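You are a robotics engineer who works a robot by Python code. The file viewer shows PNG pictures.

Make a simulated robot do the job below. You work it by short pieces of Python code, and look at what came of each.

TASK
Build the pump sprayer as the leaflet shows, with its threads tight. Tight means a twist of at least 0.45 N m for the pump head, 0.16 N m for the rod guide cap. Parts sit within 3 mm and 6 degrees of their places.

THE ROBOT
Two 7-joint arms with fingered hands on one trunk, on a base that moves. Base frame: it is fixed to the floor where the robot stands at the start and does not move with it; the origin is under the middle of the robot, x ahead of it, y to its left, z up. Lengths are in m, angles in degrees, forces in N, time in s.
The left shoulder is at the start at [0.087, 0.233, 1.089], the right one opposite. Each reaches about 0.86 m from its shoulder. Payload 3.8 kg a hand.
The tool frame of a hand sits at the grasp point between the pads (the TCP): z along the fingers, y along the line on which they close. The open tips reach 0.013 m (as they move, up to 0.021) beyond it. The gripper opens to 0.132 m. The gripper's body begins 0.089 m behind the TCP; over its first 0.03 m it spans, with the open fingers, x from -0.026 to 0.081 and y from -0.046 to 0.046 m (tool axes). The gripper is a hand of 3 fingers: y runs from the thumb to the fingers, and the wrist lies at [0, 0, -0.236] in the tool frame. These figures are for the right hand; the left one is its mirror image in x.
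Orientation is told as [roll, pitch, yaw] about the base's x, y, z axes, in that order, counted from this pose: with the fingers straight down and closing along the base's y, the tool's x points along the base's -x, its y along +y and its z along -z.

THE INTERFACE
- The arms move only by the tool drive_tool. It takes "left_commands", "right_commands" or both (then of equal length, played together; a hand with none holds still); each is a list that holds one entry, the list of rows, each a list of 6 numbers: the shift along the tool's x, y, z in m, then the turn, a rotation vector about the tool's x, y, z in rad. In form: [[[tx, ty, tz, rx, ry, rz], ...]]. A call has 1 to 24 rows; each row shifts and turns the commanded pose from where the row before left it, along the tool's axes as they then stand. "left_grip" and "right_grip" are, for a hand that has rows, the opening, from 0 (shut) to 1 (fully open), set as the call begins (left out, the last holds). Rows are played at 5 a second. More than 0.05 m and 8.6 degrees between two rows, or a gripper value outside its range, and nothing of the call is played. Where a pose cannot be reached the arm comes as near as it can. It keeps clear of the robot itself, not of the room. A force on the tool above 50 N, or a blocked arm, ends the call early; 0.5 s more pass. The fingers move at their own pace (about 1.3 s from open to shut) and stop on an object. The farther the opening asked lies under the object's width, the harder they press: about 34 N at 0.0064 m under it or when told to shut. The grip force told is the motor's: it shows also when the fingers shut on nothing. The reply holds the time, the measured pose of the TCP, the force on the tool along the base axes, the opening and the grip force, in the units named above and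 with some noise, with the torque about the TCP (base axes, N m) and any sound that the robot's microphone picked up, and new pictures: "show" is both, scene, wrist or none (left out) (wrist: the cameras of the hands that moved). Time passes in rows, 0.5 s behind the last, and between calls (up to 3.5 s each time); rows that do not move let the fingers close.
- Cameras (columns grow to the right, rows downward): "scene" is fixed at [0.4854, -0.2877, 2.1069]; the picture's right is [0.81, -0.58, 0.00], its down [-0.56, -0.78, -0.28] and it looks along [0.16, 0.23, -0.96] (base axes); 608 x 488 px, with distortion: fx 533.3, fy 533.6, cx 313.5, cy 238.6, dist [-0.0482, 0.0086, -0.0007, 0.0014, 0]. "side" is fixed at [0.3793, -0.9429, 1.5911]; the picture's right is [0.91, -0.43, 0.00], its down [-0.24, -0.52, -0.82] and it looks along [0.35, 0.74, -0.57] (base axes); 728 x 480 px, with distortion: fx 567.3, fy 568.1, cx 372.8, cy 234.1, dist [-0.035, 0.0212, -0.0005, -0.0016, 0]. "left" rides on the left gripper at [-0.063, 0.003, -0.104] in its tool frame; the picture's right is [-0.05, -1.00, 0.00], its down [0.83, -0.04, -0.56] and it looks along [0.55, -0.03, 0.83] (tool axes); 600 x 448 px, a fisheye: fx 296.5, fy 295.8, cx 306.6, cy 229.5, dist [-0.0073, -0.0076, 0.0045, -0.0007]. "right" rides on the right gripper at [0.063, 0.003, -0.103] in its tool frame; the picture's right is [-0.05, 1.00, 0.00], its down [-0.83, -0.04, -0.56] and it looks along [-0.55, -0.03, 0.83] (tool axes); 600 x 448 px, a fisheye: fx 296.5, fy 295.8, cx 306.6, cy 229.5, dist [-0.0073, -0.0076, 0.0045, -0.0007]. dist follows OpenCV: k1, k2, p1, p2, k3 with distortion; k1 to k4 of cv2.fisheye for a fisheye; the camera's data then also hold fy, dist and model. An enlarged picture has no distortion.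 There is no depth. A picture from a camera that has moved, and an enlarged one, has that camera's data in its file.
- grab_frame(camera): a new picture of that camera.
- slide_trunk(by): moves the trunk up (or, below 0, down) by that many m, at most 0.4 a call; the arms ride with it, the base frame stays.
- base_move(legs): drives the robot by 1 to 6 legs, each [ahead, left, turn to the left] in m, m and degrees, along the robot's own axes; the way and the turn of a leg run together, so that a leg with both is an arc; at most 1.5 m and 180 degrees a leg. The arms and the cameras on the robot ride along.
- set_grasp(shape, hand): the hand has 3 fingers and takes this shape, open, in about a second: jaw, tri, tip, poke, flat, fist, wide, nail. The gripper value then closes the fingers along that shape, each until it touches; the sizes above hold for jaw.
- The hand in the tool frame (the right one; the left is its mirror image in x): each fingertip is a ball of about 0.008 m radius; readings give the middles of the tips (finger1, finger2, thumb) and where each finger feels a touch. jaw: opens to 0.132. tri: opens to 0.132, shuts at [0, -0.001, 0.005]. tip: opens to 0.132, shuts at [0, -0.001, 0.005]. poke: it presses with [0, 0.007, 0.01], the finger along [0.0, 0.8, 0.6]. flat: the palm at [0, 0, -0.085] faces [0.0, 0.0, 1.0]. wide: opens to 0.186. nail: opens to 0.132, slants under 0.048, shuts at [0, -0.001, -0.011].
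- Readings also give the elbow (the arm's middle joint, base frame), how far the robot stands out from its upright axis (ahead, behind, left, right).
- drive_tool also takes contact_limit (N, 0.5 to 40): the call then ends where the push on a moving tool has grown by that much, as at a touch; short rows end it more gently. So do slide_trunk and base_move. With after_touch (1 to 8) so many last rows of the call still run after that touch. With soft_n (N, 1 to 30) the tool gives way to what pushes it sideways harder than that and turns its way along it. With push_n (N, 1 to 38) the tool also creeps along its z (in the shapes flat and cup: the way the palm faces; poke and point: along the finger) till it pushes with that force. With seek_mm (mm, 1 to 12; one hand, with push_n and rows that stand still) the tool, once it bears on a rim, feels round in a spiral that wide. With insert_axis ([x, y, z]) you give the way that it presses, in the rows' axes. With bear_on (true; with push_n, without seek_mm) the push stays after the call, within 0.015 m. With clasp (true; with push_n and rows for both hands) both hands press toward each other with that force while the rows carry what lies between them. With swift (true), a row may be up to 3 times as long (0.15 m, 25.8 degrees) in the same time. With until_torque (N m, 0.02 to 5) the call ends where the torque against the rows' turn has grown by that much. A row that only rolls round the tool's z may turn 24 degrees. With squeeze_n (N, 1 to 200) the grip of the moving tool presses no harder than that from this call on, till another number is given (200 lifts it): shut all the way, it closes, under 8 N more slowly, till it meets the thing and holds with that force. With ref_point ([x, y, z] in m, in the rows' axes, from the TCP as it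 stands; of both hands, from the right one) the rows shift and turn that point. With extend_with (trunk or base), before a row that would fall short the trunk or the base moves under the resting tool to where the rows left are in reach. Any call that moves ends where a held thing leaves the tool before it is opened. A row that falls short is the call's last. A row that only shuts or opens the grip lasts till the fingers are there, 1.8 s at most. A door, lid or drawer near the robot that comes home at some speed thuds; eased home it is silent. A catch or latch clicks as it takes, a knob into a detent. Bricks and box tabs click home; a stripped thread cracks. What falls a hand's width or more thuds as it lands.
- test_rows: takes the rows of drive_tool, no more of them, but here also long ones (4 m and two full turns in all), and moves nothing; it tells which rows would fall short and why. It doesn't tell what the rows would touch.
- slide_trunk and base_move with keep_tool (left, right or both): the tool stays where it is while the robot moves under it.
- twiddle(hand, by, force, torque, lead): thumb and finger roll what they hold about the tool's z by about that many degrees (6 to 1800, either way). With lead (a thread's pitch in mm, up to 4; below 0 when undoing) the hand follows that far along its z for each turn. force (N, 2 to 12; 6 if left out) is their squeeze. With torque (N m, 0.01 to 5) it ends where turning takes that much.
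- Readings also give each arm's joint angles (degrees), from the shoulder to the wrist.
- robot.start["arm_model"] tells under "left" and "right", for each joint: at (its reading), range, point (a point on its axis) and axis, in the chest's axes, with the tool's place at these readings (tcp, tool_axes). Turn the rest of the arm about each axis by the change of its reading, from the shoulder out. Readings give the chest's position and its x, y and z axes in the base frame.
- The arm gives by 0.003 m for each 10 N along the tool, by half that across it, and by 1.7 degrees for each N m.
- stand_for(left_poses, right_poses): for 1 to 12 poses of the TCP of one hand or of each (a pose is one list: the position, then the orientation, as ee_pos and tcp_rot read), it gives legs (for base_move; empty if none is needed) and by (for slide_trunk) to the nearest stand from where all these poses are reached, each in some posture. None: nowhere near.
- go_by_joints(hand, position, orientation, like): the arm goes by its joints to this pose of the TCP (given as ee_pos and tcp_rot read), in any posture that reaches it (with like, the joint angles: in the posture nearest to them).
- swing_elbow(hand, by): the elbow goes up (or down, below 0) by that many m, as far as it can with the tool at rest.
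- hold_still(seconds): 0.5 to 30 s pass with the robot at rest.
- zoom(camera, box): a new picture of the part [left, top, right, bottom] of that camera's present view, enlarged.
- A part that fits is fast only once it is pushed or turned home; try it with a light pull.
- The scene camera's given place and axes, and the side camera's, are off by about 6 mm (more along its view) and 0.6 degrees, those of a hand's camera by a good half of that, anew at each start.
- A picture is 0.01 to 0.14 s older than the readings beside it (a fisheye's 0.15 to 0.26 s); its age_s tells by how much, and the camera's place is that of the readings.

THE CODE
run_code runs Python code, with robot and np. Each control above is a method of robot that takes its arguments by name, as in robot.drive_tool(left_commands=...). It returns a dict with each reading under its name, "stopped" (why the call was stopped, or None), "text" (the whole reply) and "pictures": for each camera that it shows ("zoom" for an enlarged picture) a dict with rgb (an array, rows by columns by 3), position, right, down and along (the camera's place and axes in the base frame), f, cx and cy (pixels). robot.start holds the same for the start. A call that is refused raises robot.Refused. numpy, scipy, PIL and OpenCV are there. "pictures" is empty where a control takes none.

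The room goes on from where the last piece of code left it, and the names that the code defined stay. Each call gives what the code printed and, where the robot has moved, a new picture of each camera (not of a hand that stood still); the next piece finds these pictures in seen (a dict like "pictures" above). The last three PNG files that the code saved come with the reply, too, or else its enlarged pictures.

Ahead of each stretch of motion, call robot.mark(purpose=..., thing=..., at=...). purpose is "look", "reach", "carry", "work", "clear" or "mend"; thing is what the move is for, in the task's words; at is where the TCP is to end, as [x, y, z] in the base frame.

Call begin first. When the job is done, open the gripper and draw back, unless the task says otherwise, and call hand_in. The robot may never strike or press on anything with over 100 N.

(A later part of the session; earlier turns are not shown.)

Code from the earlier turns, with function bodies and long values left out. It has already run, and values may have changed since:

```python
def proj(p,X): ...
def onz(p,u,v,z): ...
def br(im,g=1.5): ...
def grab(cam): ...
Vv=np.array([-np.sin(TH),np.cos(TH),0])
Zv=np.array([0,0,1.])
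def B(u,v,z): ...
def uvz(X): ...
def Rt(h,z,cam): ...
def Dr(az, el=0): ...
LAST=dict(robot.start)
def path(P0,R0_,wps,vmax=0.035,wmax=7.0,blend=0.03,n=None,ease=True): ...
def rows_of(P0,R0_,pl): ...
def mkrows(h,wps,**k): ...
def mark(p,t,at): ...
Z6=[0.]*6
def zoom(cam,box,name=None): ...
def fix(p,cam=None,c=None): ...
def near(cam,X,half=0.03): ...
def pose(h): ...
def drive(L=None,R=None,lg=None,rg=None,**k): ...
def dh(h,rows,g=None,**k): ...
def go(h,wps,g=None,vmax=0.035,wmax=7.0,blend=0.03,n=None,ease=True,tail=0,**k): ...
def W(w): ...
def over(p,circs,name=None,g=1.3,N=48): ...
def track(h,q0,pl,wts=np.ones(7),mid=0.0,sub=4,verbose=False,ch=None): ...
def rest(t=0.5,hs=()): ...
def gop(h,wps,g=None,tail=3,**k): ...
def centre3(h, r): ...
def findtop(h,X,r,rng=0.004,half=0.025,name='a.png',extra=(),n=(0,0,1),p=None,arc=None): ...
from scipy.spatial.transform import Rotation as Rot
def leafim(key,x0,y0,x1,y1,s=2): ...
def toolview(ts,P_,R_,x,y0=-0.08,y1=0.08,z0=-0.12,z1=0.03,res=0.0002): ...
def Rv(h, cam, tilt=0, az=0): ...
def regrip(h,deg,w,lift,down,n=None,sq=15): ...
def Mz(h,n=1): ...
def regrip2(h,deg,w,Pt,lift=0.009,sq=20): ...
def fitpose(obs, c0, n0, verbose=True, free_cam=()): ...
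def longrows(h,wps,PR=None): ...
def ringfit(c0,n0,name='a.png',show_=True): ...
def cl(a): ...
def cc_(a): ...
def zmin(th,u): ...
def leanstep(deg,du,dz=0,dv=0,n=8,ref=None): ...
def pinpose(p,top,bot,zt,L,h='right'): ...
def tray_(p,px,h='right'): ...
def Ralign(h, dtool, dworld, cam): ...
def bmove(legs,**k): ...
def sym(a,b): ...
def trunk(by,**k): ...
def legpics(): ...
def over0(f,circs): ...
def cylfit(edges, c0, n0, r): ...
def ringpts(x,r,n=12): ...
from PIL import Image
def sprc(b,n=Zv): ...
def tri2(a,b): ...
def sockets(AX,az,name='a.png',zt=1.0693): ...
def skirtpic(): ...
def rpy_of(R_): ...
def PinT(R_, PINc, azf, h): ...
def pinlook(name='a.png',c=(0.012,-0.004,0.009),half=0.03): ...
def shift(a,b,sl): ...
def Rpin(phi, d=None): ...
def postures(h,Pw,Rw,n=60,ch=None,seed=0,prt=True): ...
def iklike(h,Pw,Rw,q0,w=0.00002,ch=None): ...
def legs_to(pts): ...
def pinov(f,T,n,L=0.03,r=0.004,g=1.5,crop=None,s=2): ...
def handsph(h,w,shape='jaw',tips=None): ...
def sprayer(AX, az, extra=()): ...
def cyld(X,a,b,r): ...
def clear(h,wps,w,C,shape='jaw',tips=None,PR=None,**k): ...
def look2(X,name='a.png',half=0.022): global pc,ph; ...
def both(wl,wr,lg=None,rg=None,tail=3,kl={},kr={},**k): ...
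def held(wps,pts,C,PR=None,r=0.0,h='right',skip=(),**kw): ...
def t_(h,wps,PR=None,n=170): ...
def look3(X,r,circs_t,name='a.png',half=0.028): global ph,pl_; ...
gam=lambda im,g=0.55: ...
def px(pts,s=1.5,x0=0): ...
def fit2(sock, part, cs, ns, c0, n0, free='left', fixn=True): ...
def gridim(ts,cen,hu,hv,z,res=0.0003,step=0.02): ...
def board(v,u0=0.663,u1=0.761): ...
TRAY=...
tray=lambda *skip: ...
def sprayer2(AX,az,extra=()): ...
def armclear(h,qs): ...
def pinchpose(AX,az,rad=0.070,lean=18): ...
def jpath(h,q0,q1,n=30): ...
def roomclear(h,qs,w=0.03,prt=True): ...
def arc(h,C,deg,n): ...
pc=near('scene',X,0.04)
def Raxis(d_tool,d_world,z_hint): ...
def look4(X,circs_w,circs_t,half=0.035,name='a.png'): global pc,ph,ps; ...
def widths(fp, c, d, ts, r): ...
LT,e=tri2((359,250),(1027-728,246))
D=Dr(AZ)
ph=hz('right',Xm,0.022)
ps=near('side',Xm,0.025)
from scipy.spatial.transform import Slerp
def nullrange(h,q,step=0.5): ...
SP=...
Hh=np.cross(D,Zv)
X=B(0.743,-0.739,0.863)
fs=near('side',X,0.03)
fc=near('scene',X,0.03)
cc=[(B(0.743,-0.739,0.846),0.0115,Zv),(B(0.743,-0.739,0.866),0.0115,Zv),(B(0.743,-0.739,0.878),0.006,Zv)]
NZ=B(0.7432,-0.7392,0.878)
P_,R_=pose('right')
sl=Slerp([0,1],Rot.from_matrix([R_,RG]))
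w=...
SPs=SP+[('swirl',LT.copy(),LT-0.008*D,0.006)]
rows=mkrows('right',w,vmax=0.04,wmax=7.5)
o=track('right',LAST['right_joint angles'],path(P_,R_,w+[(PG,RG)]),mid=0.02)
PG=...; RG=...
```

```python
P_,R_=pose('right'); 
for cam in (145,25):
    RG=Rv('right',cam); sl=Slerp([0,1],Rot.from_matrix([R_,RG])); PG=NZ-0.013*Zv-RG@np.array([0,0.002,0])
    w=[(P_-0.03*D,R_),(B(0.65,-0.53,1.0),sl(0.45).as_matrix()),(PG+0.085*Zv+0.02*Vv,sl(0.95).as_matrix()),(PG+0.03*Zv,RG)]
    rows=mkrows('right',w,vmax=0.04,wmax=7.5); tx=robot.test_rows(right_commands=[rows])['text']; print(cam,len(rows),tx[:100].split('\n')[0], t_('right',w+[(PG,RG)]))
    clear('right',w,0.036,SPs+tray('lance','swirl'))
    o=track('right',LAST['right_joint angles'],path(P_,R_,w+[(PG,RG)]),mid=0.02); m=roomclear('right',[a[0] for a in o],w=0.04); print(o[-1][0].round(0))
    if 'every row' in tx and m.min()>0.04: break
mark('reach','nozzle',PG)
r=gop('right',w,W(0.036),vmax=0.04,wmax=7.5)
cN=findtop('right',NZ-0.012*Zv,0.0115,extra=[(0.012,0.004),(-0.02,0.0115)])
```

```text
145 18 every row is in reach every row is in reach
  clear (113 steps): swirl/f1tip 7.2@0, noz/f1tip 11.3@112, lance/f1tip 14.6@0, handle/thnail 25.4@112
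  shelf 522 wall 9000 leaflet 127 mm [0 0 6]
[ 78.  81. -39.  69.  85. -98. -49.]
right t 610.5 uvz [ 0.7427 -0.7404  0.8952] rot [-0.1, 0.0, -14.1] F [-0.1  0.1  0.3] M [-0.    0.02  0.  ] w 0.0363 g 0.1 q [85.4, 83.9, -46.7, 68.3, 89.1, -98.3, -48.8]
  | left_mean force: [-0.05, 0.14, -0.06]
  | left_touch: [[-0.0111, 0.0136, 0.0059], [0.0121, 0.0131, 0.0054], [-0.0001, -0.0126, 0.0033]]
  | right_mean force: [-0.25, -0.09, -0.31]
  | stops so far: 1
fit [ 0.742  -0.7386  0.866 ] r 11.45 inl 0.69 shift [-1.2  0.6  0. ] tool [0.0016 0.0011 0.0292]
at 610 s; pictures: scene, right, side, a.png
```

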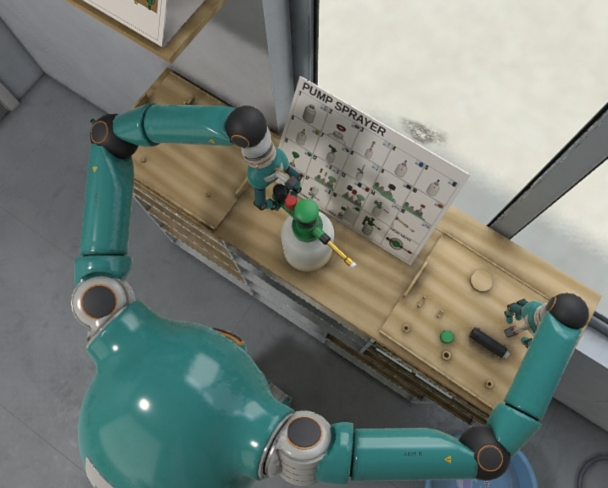

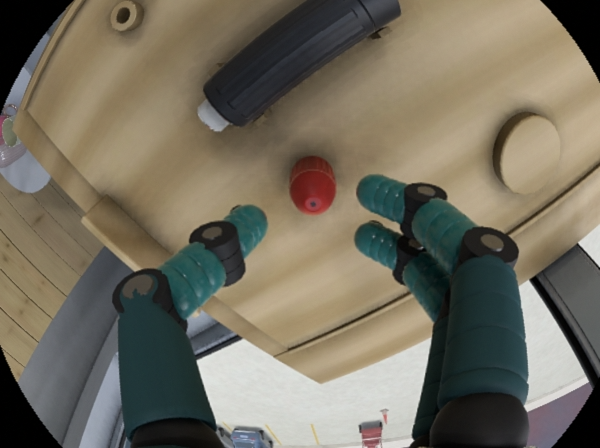

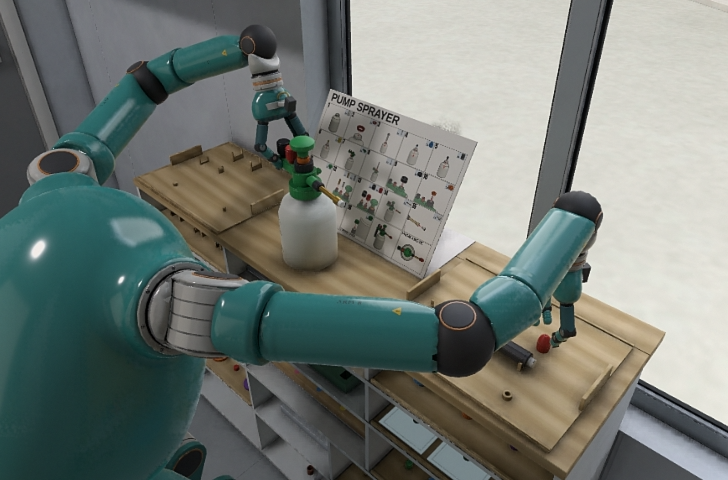

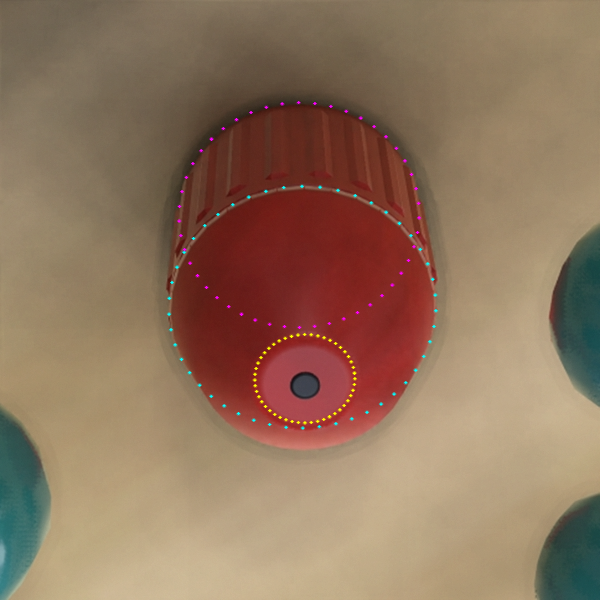

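```python
cN=B(0.7424,-0.7388,0.866)
PG=cN-0.001*Zv-RG@np.array([0,0.002,0])
r=go('right',[(PG+0.012*Zv,RG),(PG,RG)],vmax=0.012,blend=0.005,tail=1)
r=dh('right',[Z6]*4,0.0,squeeze_n=20)
print(LAST['right_fingertips'],centre3('right',0.0117))
P_,R_=pose('right'); print('tool',R_.T@(cN-P_))
c2=findtop('right',cN,0.0115,extra=[(0.012,0.004),(-0.02,0.0115)])
```

```text
right t 611.7 uvz [ 0.7413 -0.7401  0.8645] rot [-0.1, 0.0, -13.6] F [ 0.6 -0.3  0.3] M [-0.   -0.03  0.  ] w 0.0363 g 0.1 q [81.4, 83.6, -46.6, 69.7, 89.1, -94.4, -48.7]
  | left_touch: [[-0.0107, 0.0131, 0.0046], [0.0116, 0.0134, 0.0054], [-0.0005, -0.0127, 0.0028]]
  | stops so far: 1
right t 614.0 uvz [ 0.7413 -0.74    0.8646] rot [-0.1, 0.0, -13.6] F [-0.5  0.3 -0.2] M [-0.   -0.01 -0.02] w 0.0136 g 17.8 q [81.5, 83.6, -46.6, 69.7, 89.1, -94.5, -48.7]
  | left_mean force: [-0.2, 0.11, 0.02]
  | left_touch: [[-0.0113, 0.0124, 0.0047], [0.0124, 0.0134, 0.005], [0.0004, -0.0128, 0.0029]]
  | right_mean force: [-0.01, 0.15, 0.15]
  | right_touch: [[0.0079, 0.0093, 0.0043], [-0.0088, 0.0087, 0.0058], [0.0003, -0.0093, 0.0037]]
  | stops so far: 1
[[0.0119, 0.0114, 0.0051], [-0.0123, 0.0137, 0.0046], [0.0, -0.0155, 0.0042]] [-0.0013  0.0013  0.0166]
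tool [-0.0002  0.0016 -0.0014]
fit [ 0.7433 -0.7397  0.866 ] r 11.55 inl 0.67 shift [ 0.9 -0.9  0. ] tool [-0.0015  0.0013 -0.0014]
at 614 s; pictures: scene, right, side, a.png
```

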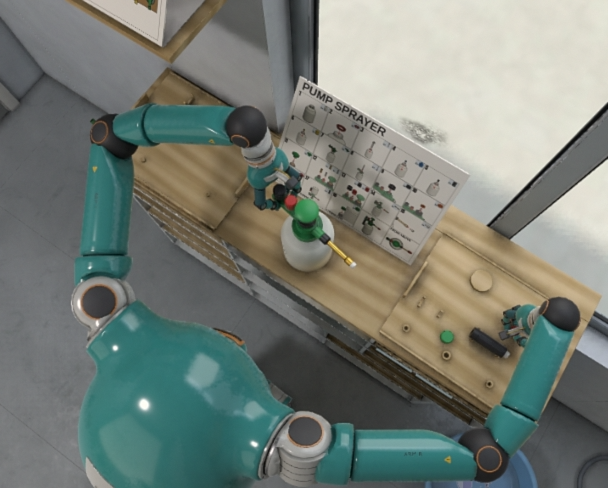

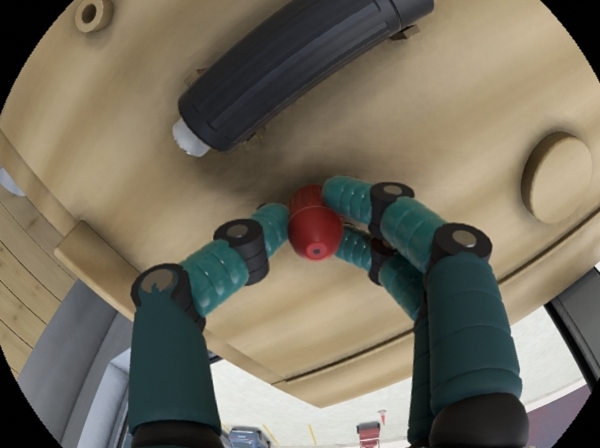

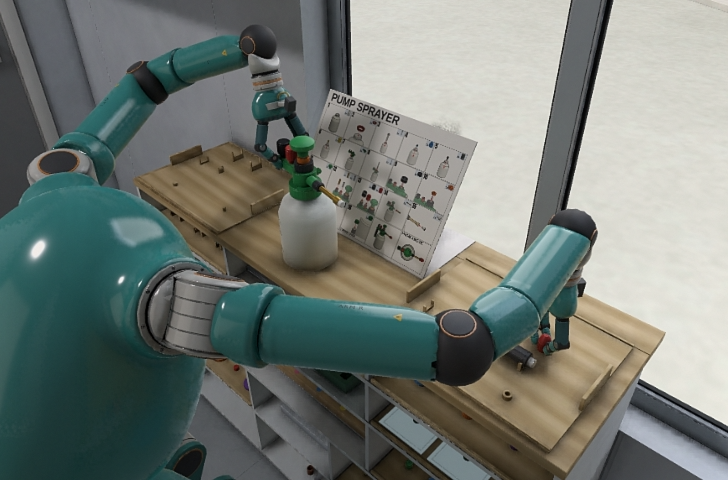

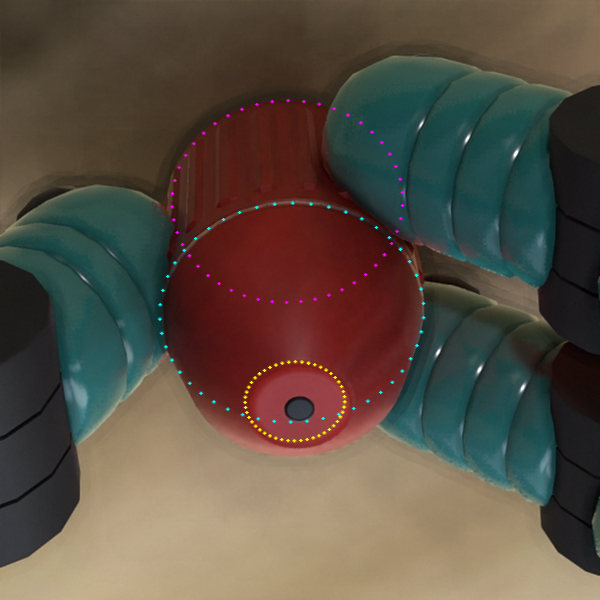

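```python
mo=np.array([-0.0015,0.0013,0.0186]); nz_t=np.array([0,0,1.])
RI=Rt('right',D,Zv); Ps=LT-0.008*D-RI@mo
P_,R_=pose('right'); sl=Slerp([0,1],Rot.from_matrix([R_,RI]))
Rup=Rot.from_rotvec(np.radians(20)*Hh).as_matrix()@RI
ok=None
for (u,v,z,f) in ((0.63,-0.52,1.02,0.6),(0.62,-0.48,1.02,0.5),(0.61,-0.45,1.02,0.35),(0.60,-0.44,1.03,0.2)):
    w=[(P_+0.05*Zv,R_),(B(u,v,z),sl(f).as_matrix()),(Ps-0.018*D,RI)]
    rows=mkrows('right',w,vmax=0.04,wmax=7.5,blend=0.03)
    ex=rows_of(Ps-0.018*D,RI,[(Ps+0.025*D,RI),(Ps+0.025*D,Rup)])
    if len(rows)>22: continue
    tx=robot.test_rows(right_commands=[rows+ex])['text']; print((u,v,z,f),len(rows),tx[:130].split('\n')[0])
    if 'every row' in tx and ok is None: ok=w
clear('right',ok,0.02,SPs+tray('lance','swirl','noz')); held(ok,[mo,mo-0.02*nz_t],SPs+tray('lance','swirl','noz'),r=0.012)
o=track('right',LAST['right_joint angles'],path(P_,R_,ok),mid=0.02); m=roomclear('right',[a[0] for a in o],w=0.04); print(o[-1][0].round(0))
```

```text
(0.63, -0.52, 1.02, 0.6) 17 every row is in reach
(0.62, -0.48, 1.02, 0.5) 18 every row is in reach
(0.61, -0.45, 1.02, 0.35) 20 every row is in reach
  clear (112 steps): bench/f1nail 13.5@0, handle/thdip 15.8@0, swirl/f2tip 26.5@111, lance/f2nail 32.6@111
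  held: swirl 6.1, lance 14.1, handle 29.7, gcap 78.2
  shelf 523 wall 9000 leaflet 139 mm [17  0 12]
[ 26.  78.   7. 122. 158. -45.  17.]
at 614 s; pictures: scene, side
```

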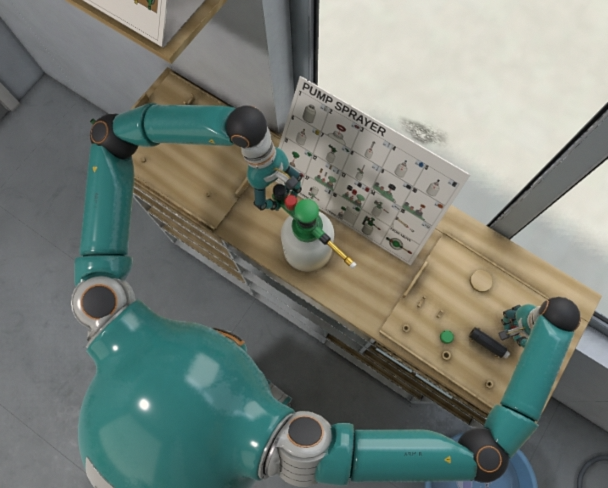

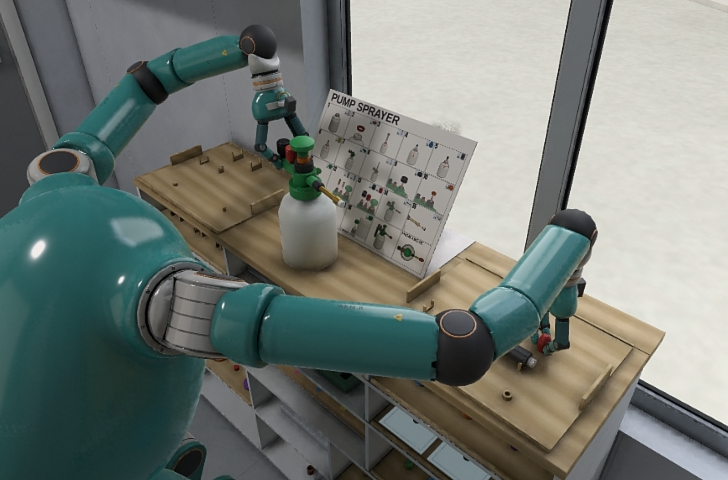

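```python
w=[(P_+0.06*Zv,R_),(B(0.62,-0.48,1.02),sl(0.5).as_matrix()),(Ps-0.015*D,RI)]
clear('right',w,0.02,SPs+tray('lance','swirl','noz')); held(w,[mo,mo-0.02*nz_t],SPs+tray('lance','swirl','noz'),r=0.012)
mark('carry','nozzle',Ps+0.02*D)
r=gop('right',w,vmax=0.04,wmax=7.5,blend=0.03)
look4(LT-0.015*D,[(LT,0.0075,D),(LT-0.008*D,0.005,D)],[(mo,0.0117,nz_t),(mo-0.02*nz_t,0.0115,nz_t),(mo-0.032*nz_t,0.0036,nz_t)],half=0.035)
```

```text
clear (118 steps): bench/f1nail 13.5@0, handle/thdip 15.8@0, swirl/f2tip 23.7@117, lance/f2nail 29.9@117
  held: swirl 3.1, lance 11.1, handle 30.0, gcap 79.0
right t 618.5 uvz [ 0.6127 -0.3943  1.0422] rot [-75.9, 90.0, -154.0] F [0.1 0.5 0.5] M [ 0.03 -0.02 -0.04] w 0.0138 g 20.0 q [26.2, 79.1, 5.5, 121.6, 160.5, -43.8, 14.6]
  | left_mean force: [0.25, 0.22, 0.35]
  | left_touch: [[-0.0129, 0.0132, 0.0045], [0.0125, 0.013, 0.0049], [-0.0009, -0.0131, 0.0028]]
  | right_mean force: [0.05, 0.37, 0.01]
  | right_touch: [[0.007, 0.0083, 0.0045], [-0.0088, 0.0105, 0.0053], [-0.0005, -0.01, 0.004]]
  | stops so far: 1
at 619 s; pictures: scene, right, side, a.png
```

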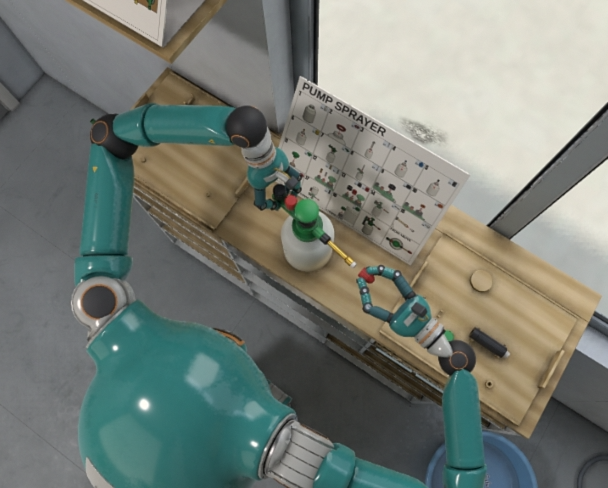

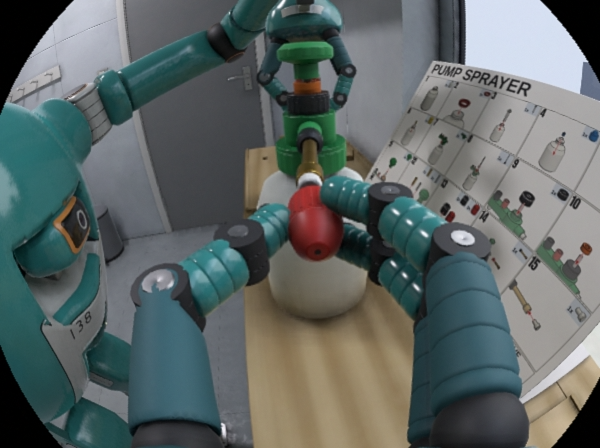

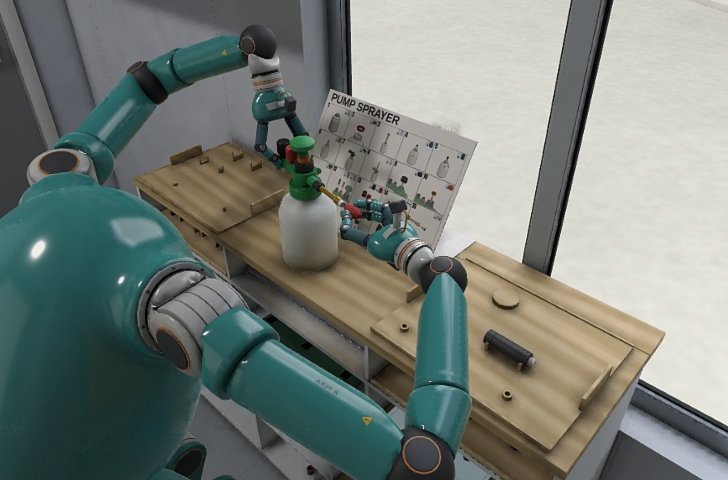

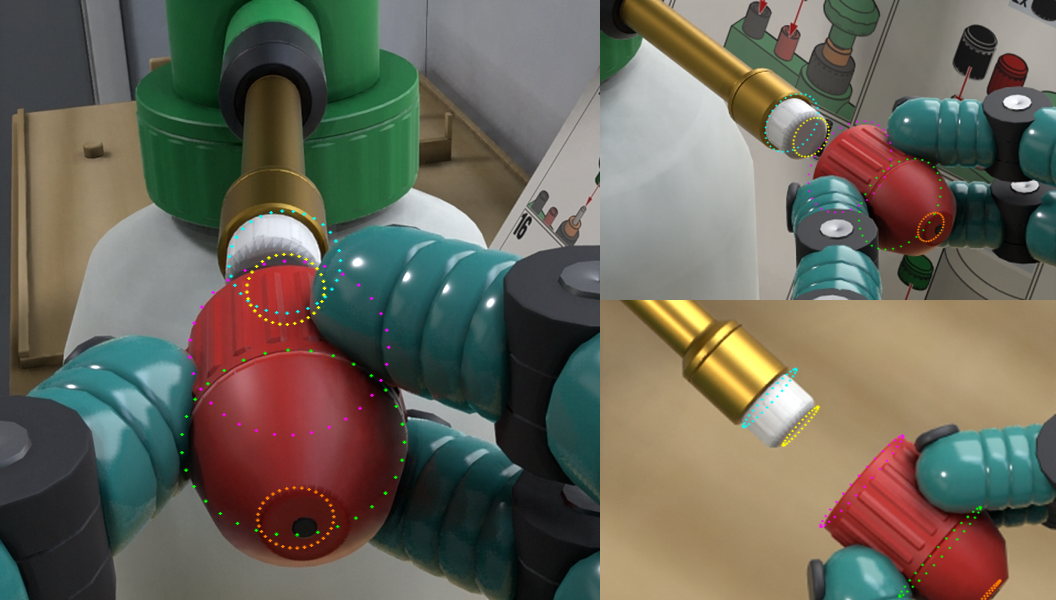

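```python
r=go('right',[(Ps-0.001*D-0.0005*Hh,RI)],vmax=0.008,tail=3)
look4(LT-0.008*D,[(LT,0.0075,D),(LT-0.008*D,0.005,D)],[(mo,0.0117,nz_t),(mo-0.02*nz_t,0.0115,nz_t),(mo-0.032*nz_t,0.0036,nz_t)],half=0.028)
P_,R_=pose('right'); M=P_+R_@mo; print(uvz(M))
for p in (pc,ps,ph):
    f=fix(p); print(p['cam'])
    print(widths(f,LT,D,[0.005,0.008,0.011],0.0075)[0].tolist(), widths(f,LT,D,[0.028,0.04,0.05],0.0055)[0].tolist())
    print(widths(f,LT,D,[-0.012,-0.014,-0.016],0.0117)[0].tolist(), uvz(widths(f,LT,D,[-0.012],0.0117)[1]).round(2))
Image.fromarray(np.hstack([ph['rgb'][60:540,60:540],pc['rgb'][:480,64:544],np.pad(ps['rgb'],((0,1),(0,0),(0,0)))[:480,124:604]])).save('b.png')
```

```text
right t 619.8 uvz [ 0.6147 -0.3794  1.0428] rot [105.0, 89.9, 26.4] F [ 0.2 -0.7 -0.8] M [0.01 0.01 0.02] w 0.0138 g 20.2 q [29.4, 75.7, 4.2, 123.2, 153.8, -42.0, 20.6]
  | left_mean force: [0.7, 0.19, 0.34]
  | left_touch: [[-0.0115, 0.0136, 0.0046], [0.0123, 0.0132, 0.0053], [0.0002, -0.0128, 0.0034]]
  | right_mean force: [-0.01, 0.6, 0.08]
  | right_touch: [[0.0075, 0.0077, 0.0047], [-0.009, 0.0104, 0.0047], [0.0006, -0.0097, 0.0046]]
  | stops so far: 1
[ 0.6191 -0.3612  1.0413]
scene
Traceback (most recent call last):
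  File "code326", line 6, in <module>
    print(widths(f,LT,D,[0.005,0.008,0.011],0.0075)[0].tolist(), widths(f,LT,D,[0.028,0.04,0.05],0.0055)[0].tolist())
                                                                 ~~~~~~^^^^^^^^^^^^^^^^^^^^^^^^^^^^^^^^^
  File "code292", line 13, in widths
    pk=[i for i in range(1,len(g)-1) if g[i]>=g[i-1] and g[i]>g[i+1] and g[i]>0.45*g.max()]; e.append(sg*(r+s[max(pk)]))
                                                                                                              ~~~^^^^
ValueError: max() iterable argument is empty
at 620 s; pictures: scene, right, side, a.png
```

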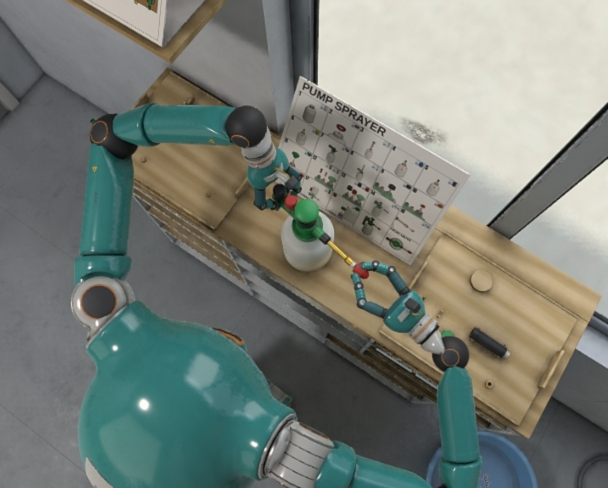

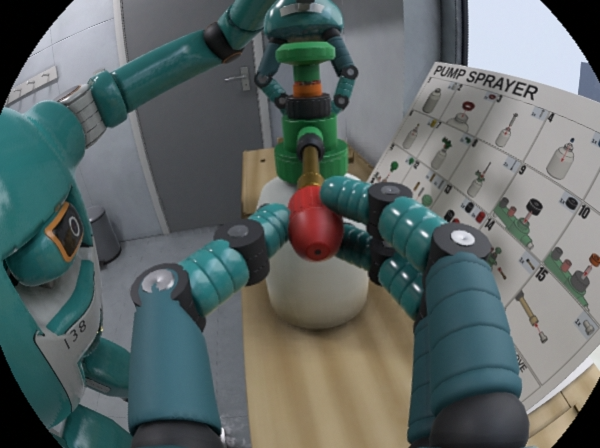

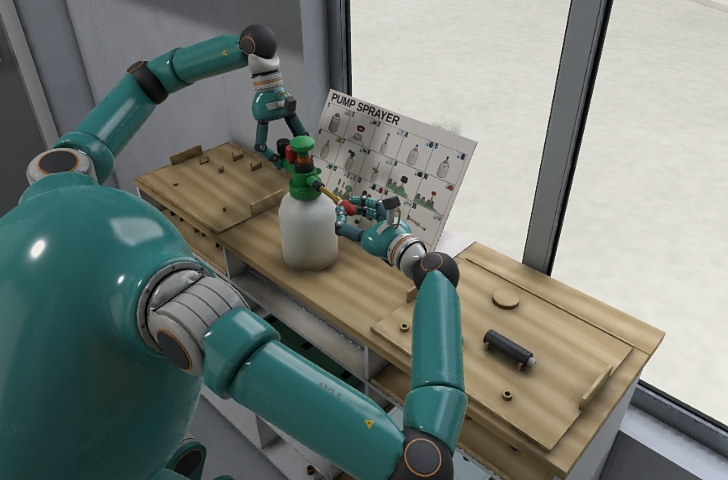

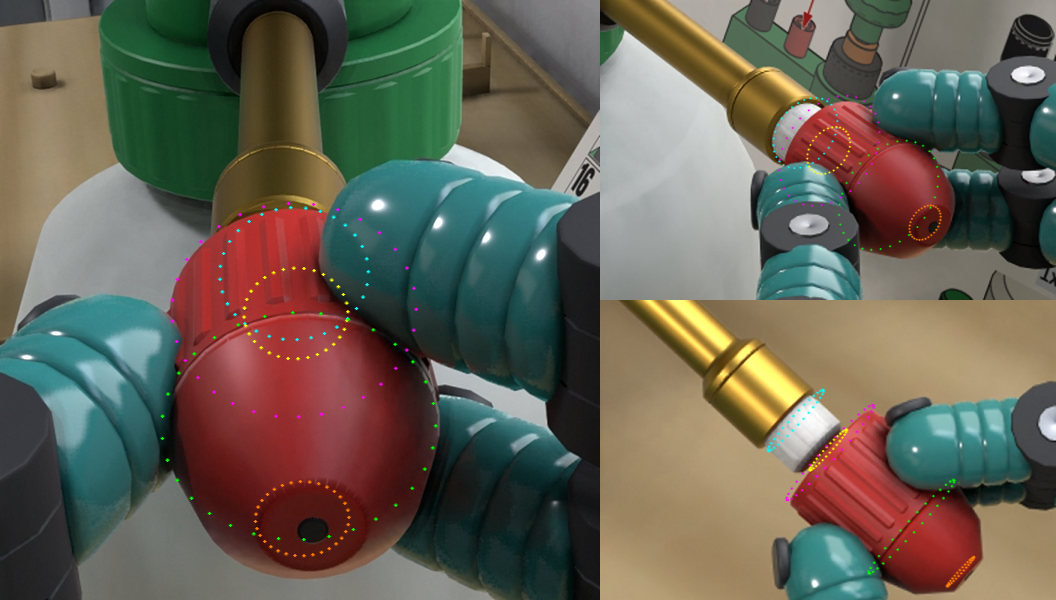

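```python
def wd(f,c,d,ts,r):
    out=[]
    for t in ts:
        try: out.append(widths(f,c,d,[t],r)[0][0].tolist())
        except Exception: out.append(None)
    return out
for p in (pc,ps,ph):
    f=fix(p); print(p['cam'],uvz(widths(f,LT,D,[0.008],0.0075)[1]).round(2))
    print(wd(f,LT,D,[0.005,0.008,0.011],0.0075), wd(f,LT,D,[0.026,0.032],0.0055))
    print(wd(f,LT,D,[-0.012,-0.014,-0.016,-0.03],0.0117))
Image.fromarray(np.hstack([br(pc['rgb'],1.2)[:479],br(ps['rgb'],1.5)])).save('b.png')
```

```text
scene [-0.96  0.16 -0.23]
[[5.0, 1.0, 7.4], [8.0, 0.98, 7.43], [11.0, 0.98, 7.38]] [[26.0, 0.83, 4.88], [32.0, 0.78, 4.88]]
[[-12.0, -0.33, 12.58], [-14.0, 0.02, 12.23], [-16.0, -0.75, 12.95], [-30.0, 1.23, 12.48]]
side [-0.74  0.12 -0.66]
[[5.0, 0.58, 7.53], [8.0, 0.55, 7.5], [11.0, 0.55, 7.5]] [[26.0, 0.43, 4.98], [32.0, 0.38, 4.98]]
[[-12.0, 0.9, 12.7], [-14.0, 1.53, 11.13], [-16.0, -1.23, 12.33], [-30.0, -0.23, 12.18]]
right [-0.99  0.16  0.  ]
[[5.0, 1.2, 8.25], [8.0, 0.05, 9.45], [11.0, 0.3, 8.45]] [[26.0, 0.93, 6.63], [32.0, 0.95, 5.1]]
[[-12.0, 1.05, 11.8], [-14.0, 0.95, 11.9], [-16.0, 1.28, 12.48], [-30.0, -0.9, 12.85]]
at 620 s; pictures: b.png
```

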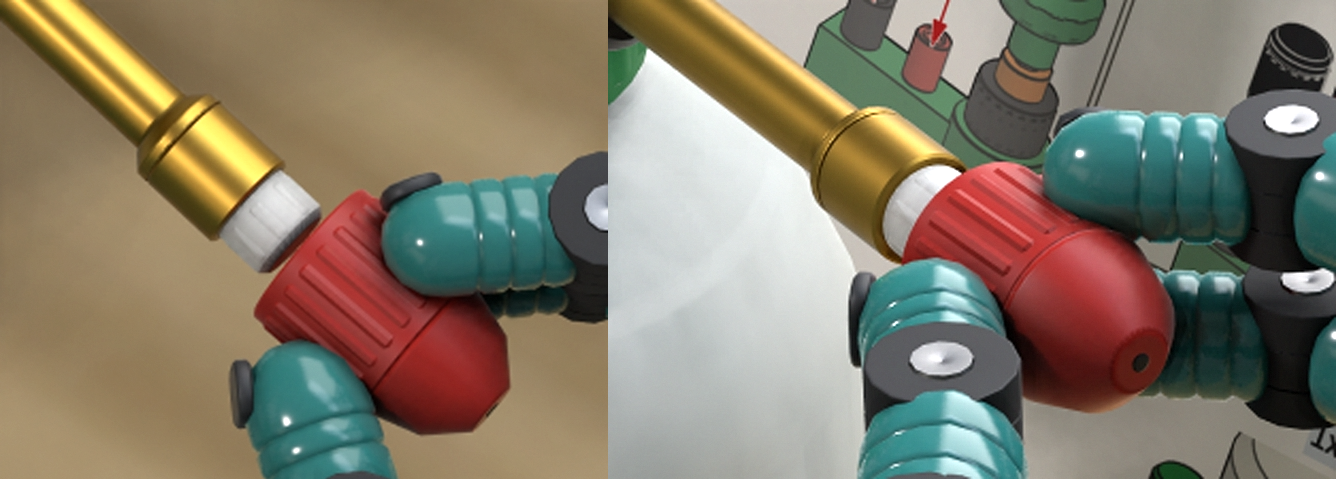

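```python
fs=fix(ps); fc=fix(pc)
Xt,e=tri2((531,361),(492,410)); L0=LT-0.00114*Hh+0.00046*Zv
d=Xt-L0; print('tip: along %.1f H %.2f z %.2f'%(d@D*1e3,d@Hh*1e3,d[2]*1e3),e)
Xm=onz(fc,310,250.5,Xt[2]) if True else None
d=Xm-L0; print('mouth: along %.1f H %.2f'%(d@D*1e3,d@Hh*1e3))
cc=[(Xm,0.0112,D),(Xt+0.012*D,0.0113,D),(L0+0.0017*D,0.0075,D)]
Image.fromarray(np.hstack([over(pc,cc,N=32)[:479],over(ps,cc,N=32,g=1.6)])).save('b.png')
```

```text
tip: along -42.3 H 1.50 z -0.42 [0.01, 0.01]
mouth: along -9.4 H 0.87
at 620 s; pictures: b.png
```

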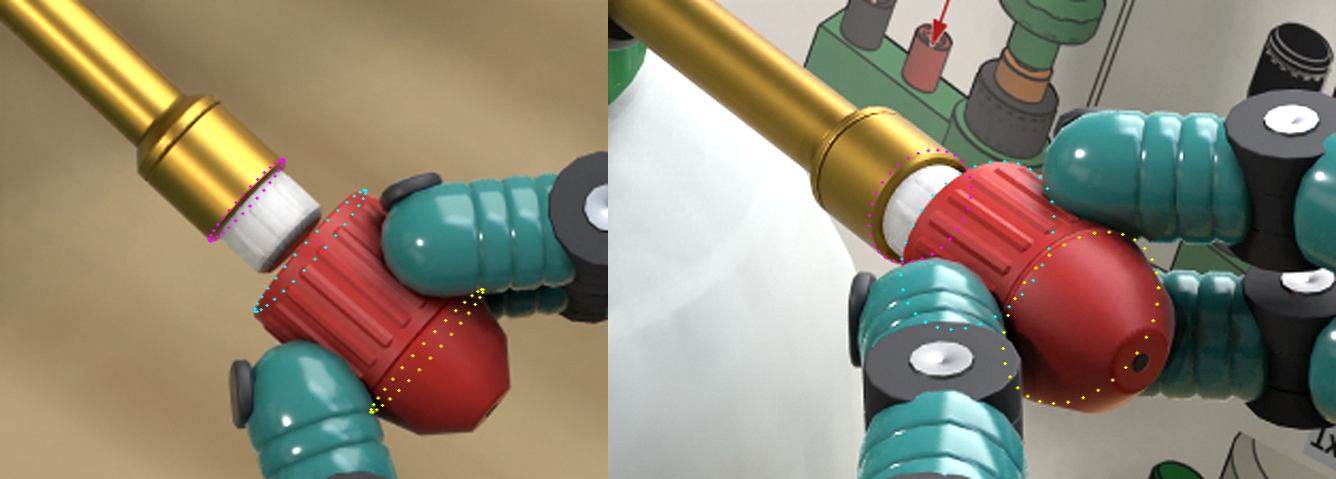

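```python
P_,R_=pose('right'); D2=Dr(80.1)
Rq=Rot.from_rotvec(np.radians(-1.5)*Zv).as_matrix(); R1=Rq@R_; M=P_+R_@mo
P1=M-0.0009*Hh+0.0004*Zv-R1@mo
mark('work','nozzle',P1+0.025*D2)
ks=[0.002,0.005,0.008,0.010,0.012,0.014,0.016,0.018,0.020,0.0215,0.023,0.0245,0.026,0.0275,0.029,0.0305,0.032,0.0335]
rows=rows_of(P_,R_,[(P1+k*D2,R1) for k in ks])+[Z6]*2
r=dh('right',rows,contact_limit=8.0)
print((pose('right')[0]-P1)@D2)
look4(LT+0.005*D,[(LT,0.0075,D)],[(mo,0.0117,nz_t)],half=0.028)
Image.fromarray(np.hstack([br(pc['rgb'],1.2)[:479],br(ps['rgb'],1.5)])).save('a.png')
```

```text
STOPPED: stopped in row 13 (right hand): the force on the tool changed by as much as was asked; the commanded pose now lies on the row's line, as far along as the tool got
right t 622.9 uvz [ 0.6177 -0.3586  1.0439] rot [69.2, 89.9, -10.8] F [-1.  -1.1 -1.3] M [-0.02  0.01  0.02] w 0.0149 g 20.2 q [33.3, 69.5, 3.6, 125.5, 141.1, -40.6, 31.8]
  | left_touch: [[-0.0123, 0.0128, 0.0046], [0.0116, 0.0133, 0.0045], [0.0, -0.0126, 0.0029]]
  | right_touch: [[0.0069, 0.0086, 0.0039], [-0.009, 0.0103, 0.0043], [-0.0002, -0.0103, 0.0032]]
  | stops so far: 1
  | stopped in row 13 (right hand): the force on the tool changed by as much as was asked; the commanded pose now lies on the row's line, as far along as the tool got
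0.020946355593196124
at 623 s; pictures: scene, right, side, a.png
```

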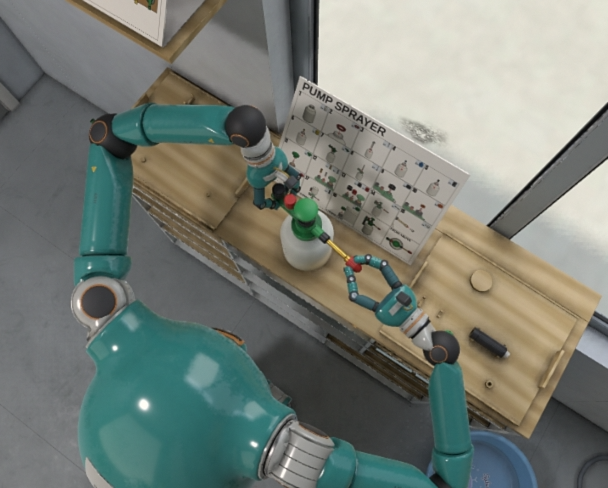

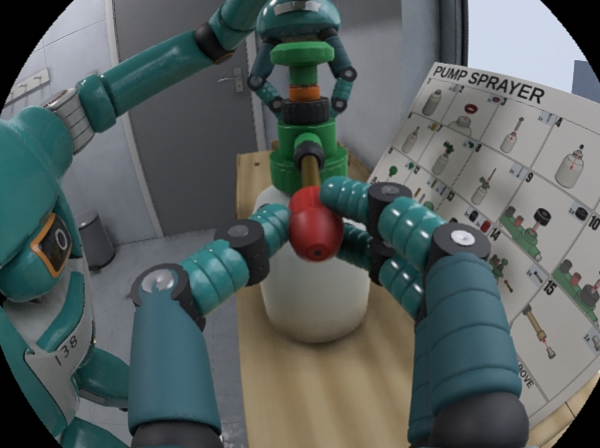

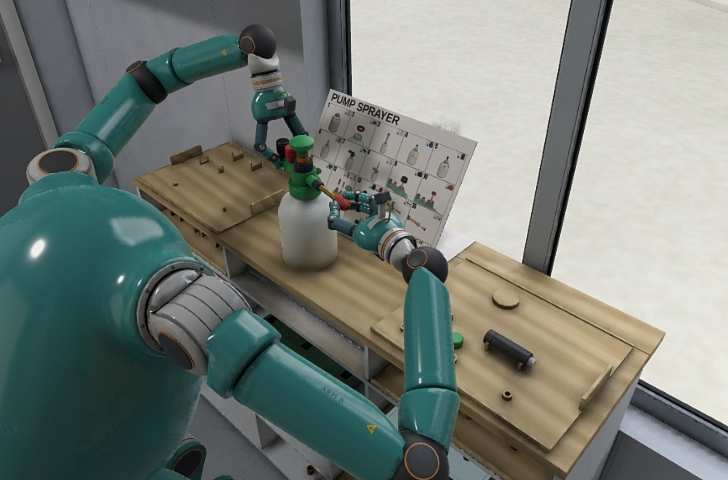

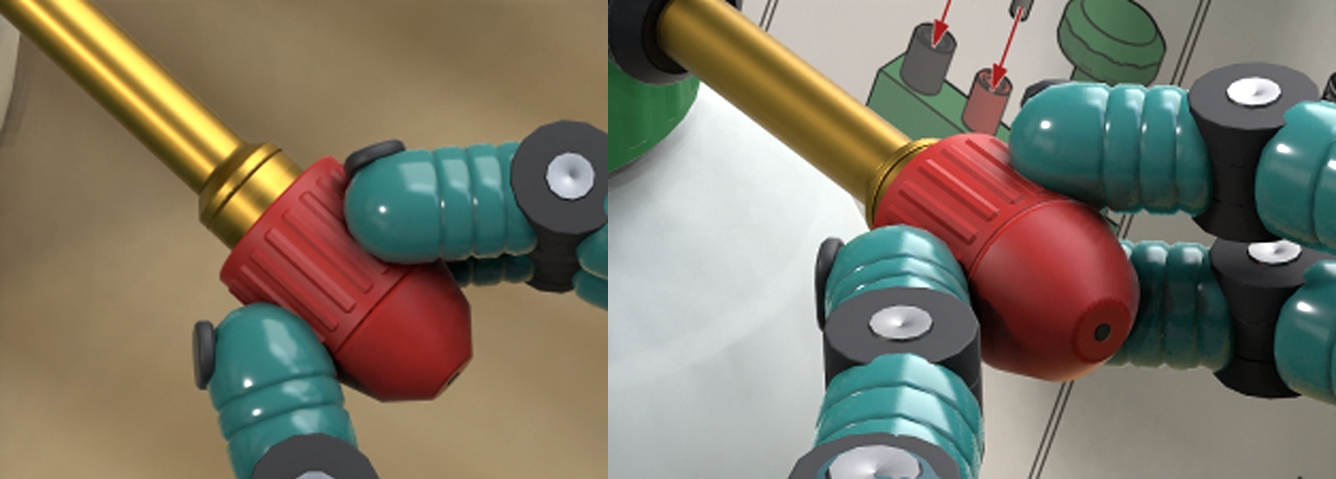

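```python
ps2=near('side',LT+0.03*D,0.045); pc2=near('scene',LT+0.03*D,0.045)
for p in (pc2,ps2):
    f=fix(p); print(p['cam'],uvz(widths(f,LT,D,[0.04],0.005)[1]).round(2)); print(wd(f,LT,D,[0.028,0.036,0.044,0.052,0.06],0.005))
fs=fix(ps); fc=fix(pc); Xt,e=tri2((1102-608,331),(453,379)); d=Xt-LT; print('tip: along %.1f H %.2f z %.2f'%(d@D*1e3,d@Hh*1e3,d[2]*1e3),e)
Xm=onz(fc,277,213,Xt[2]); d=Xm-LT; print('mouth: along %.1f H %.2f'%(d@D*1e3,d@Hh*1e3))
print(uvz(pose('right')[1][:,2]), uvz(pose('left')[0]))
za=zoom('scene',[300,170,420,266]); zb=zoom('right',[330,150,600,420])
Image.fromarray(np.hstack([br(zb['rgb'],1.3),np.pad(za['rgb'],((0,600-za['rgb'].shape[0]),(0,0),(0,0)))])).save('a.png')
```

```text
scene [-0.96  0.16 -0.23]
[[28.0, 0.45, 4.35], [36.0, 0.4, 4.35], [44.0, 0.35, 4.35], [52.0, 0.33, 4.33], [60.0, 0.33, 4.38]]
side [-0.74  0.12 -0.66]
[[28.0, -0.48, 4.98], [36.0, -0.45, 4.95], [44.0, -0.48, 4.93], [52.0, -0.48, 4.93], [60.0, -0.5, 4.95]]
tip: along -22.7 H -0.12 z 0.78 [0.12, 0.12]
mouth: along 10.5 H 0.39
[ 0.1908  0.9816 -0.0006] [ 0.6552 -0.1502  1.0433]
at 623 s; pictures: a.png
```

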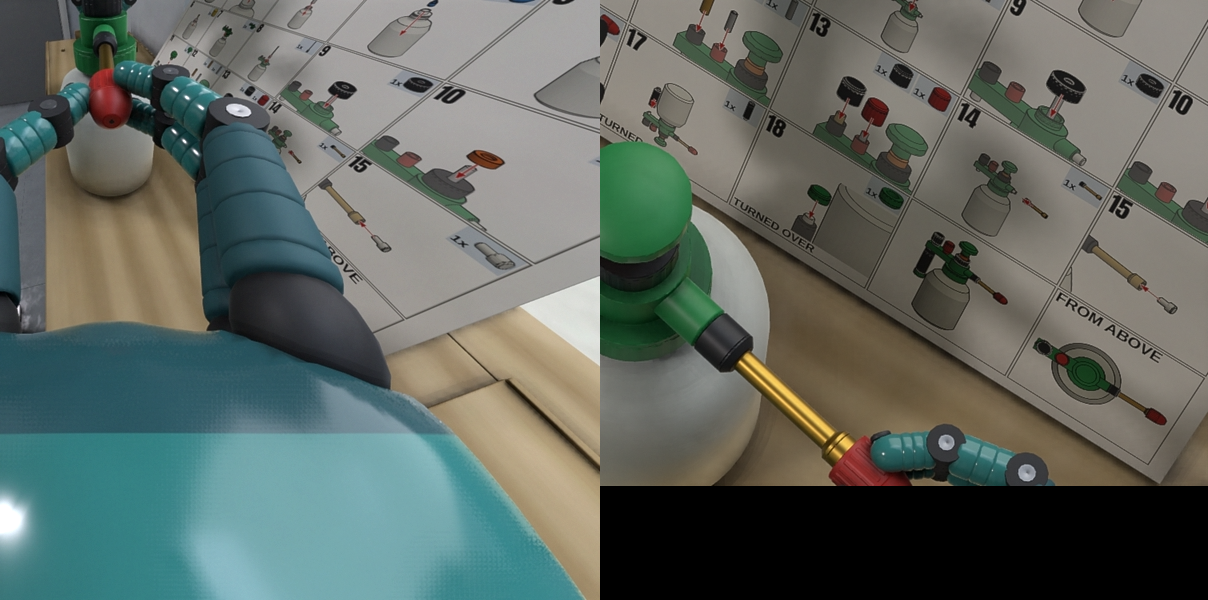

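```python
za=zoom('scene',[376,228,424,266]); zb=zoom('side',[395,238,431,262]); 
f=fix(grab('side')); print(proj(f,B(0.74,-0.09,0.87)))
zc=zoom('side',[355,215,403,247])
Image.fromarray(np.hstack([br(za['rgb'],1.7)[:479],br(zc['rgb'],1.7)])).save('a.png')
```

```text
[303.8625 205.0477]
at 623 s; pictures: a.png
```

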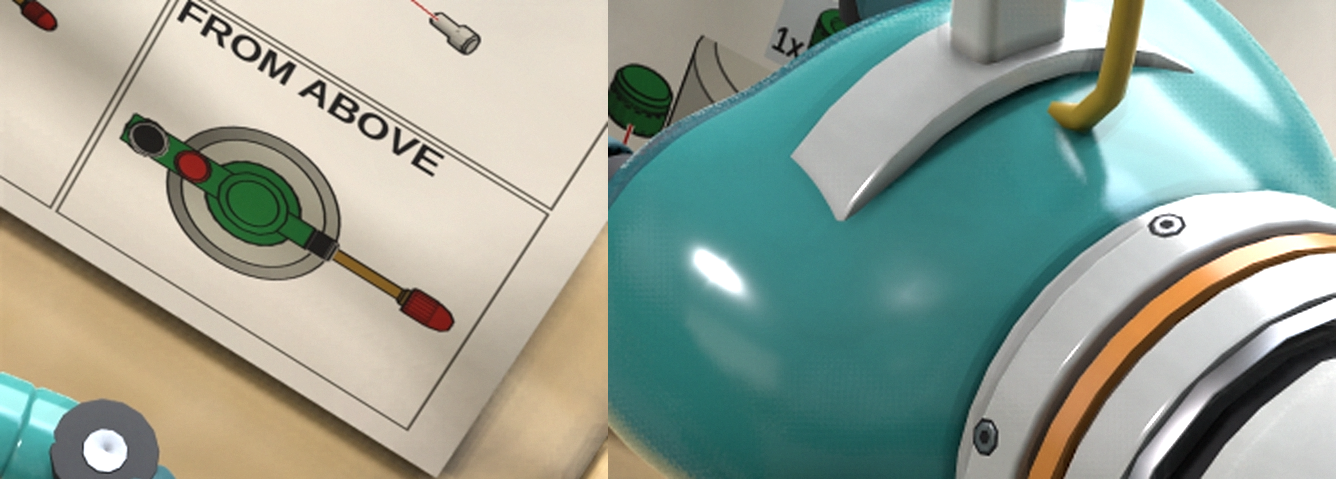

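```python
P_,R_=pose('right'); PL,RL=pose('left'); P1=P_-0.0005*Hh-0.0003*Zv; D2=Dr(80.3)
n=14
rr=rows_of(P_,R_,[(P1+(k+1)*0.001*D2,R_) for k in range(n)])+[Z6]*2
ll=rows_of(PL,RL,[(PL-(k+1)*0.0005*D2,RL) for k in range(n)])+[Z6]*2
r=drive(L=ll,R=rr,contact_limit=14.0)
print((pose('right')[0]-P1)@D2,(pose('left')[0]-PL)@D2)
look4(LT+0.005*D,[(LT,0.0075,D)],[(mo,0.0117,nz_t)],half=0.028)
Image.fromarray(np.hstack([br(pc['rgb'],1.2)[:479],br(ps['rgb'],1.5)])).save('a.png')
```

```text
STOPPED: stopped in row 13 (right hand): the force on the tool changed by as much as was asked; the commanded pose now lies on the row's line, as far along as the tool got
left t 626.0 uvz [ 0.6554 -0.1504  1.0436] rot [0.2, -17.1, -78.4] F [0.4 3.5 0.5] M [-0.04 -0.04 -0.04] w 0.0233 g 27.8 q [118.5, 62.8, -56.8, 100.7, -65.2, 94.7, -118.4]
right t 626.0 uvz [ 0.6195 -0.355   1.0435] rot [42.9, 89.9, -37.4] F [-0.3 -2.9 -1.1] M [ 0.    0.   -0.01] w 0.0151 g 19.9 q [34.2, 69.5, 2.4, 125.9, 140.2, -39.5, 32.6]
  | left_touch: [[-0.0103, 0.013, 0.005], [0.0119, 0.0123, 0.0054], [0.0009, -0.0131, 0.0031]]
  | right_touch: [[0.0072, 0.0088, 0.0038], [-0.0088, 0.0108, 0.0042], [0.0, -0.0099, 0.0034]]
  | heard: snap
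  | stops so far: 1
  | stopped in row 13 (right hand): the force on the tool changed by as much as was asked; the commanded pose now lies on the row's line, as far along as the tool got
0.0038248499698691238 -0.0001955434603667158
at 626 s; pictures: scene, right, side, a.png
```

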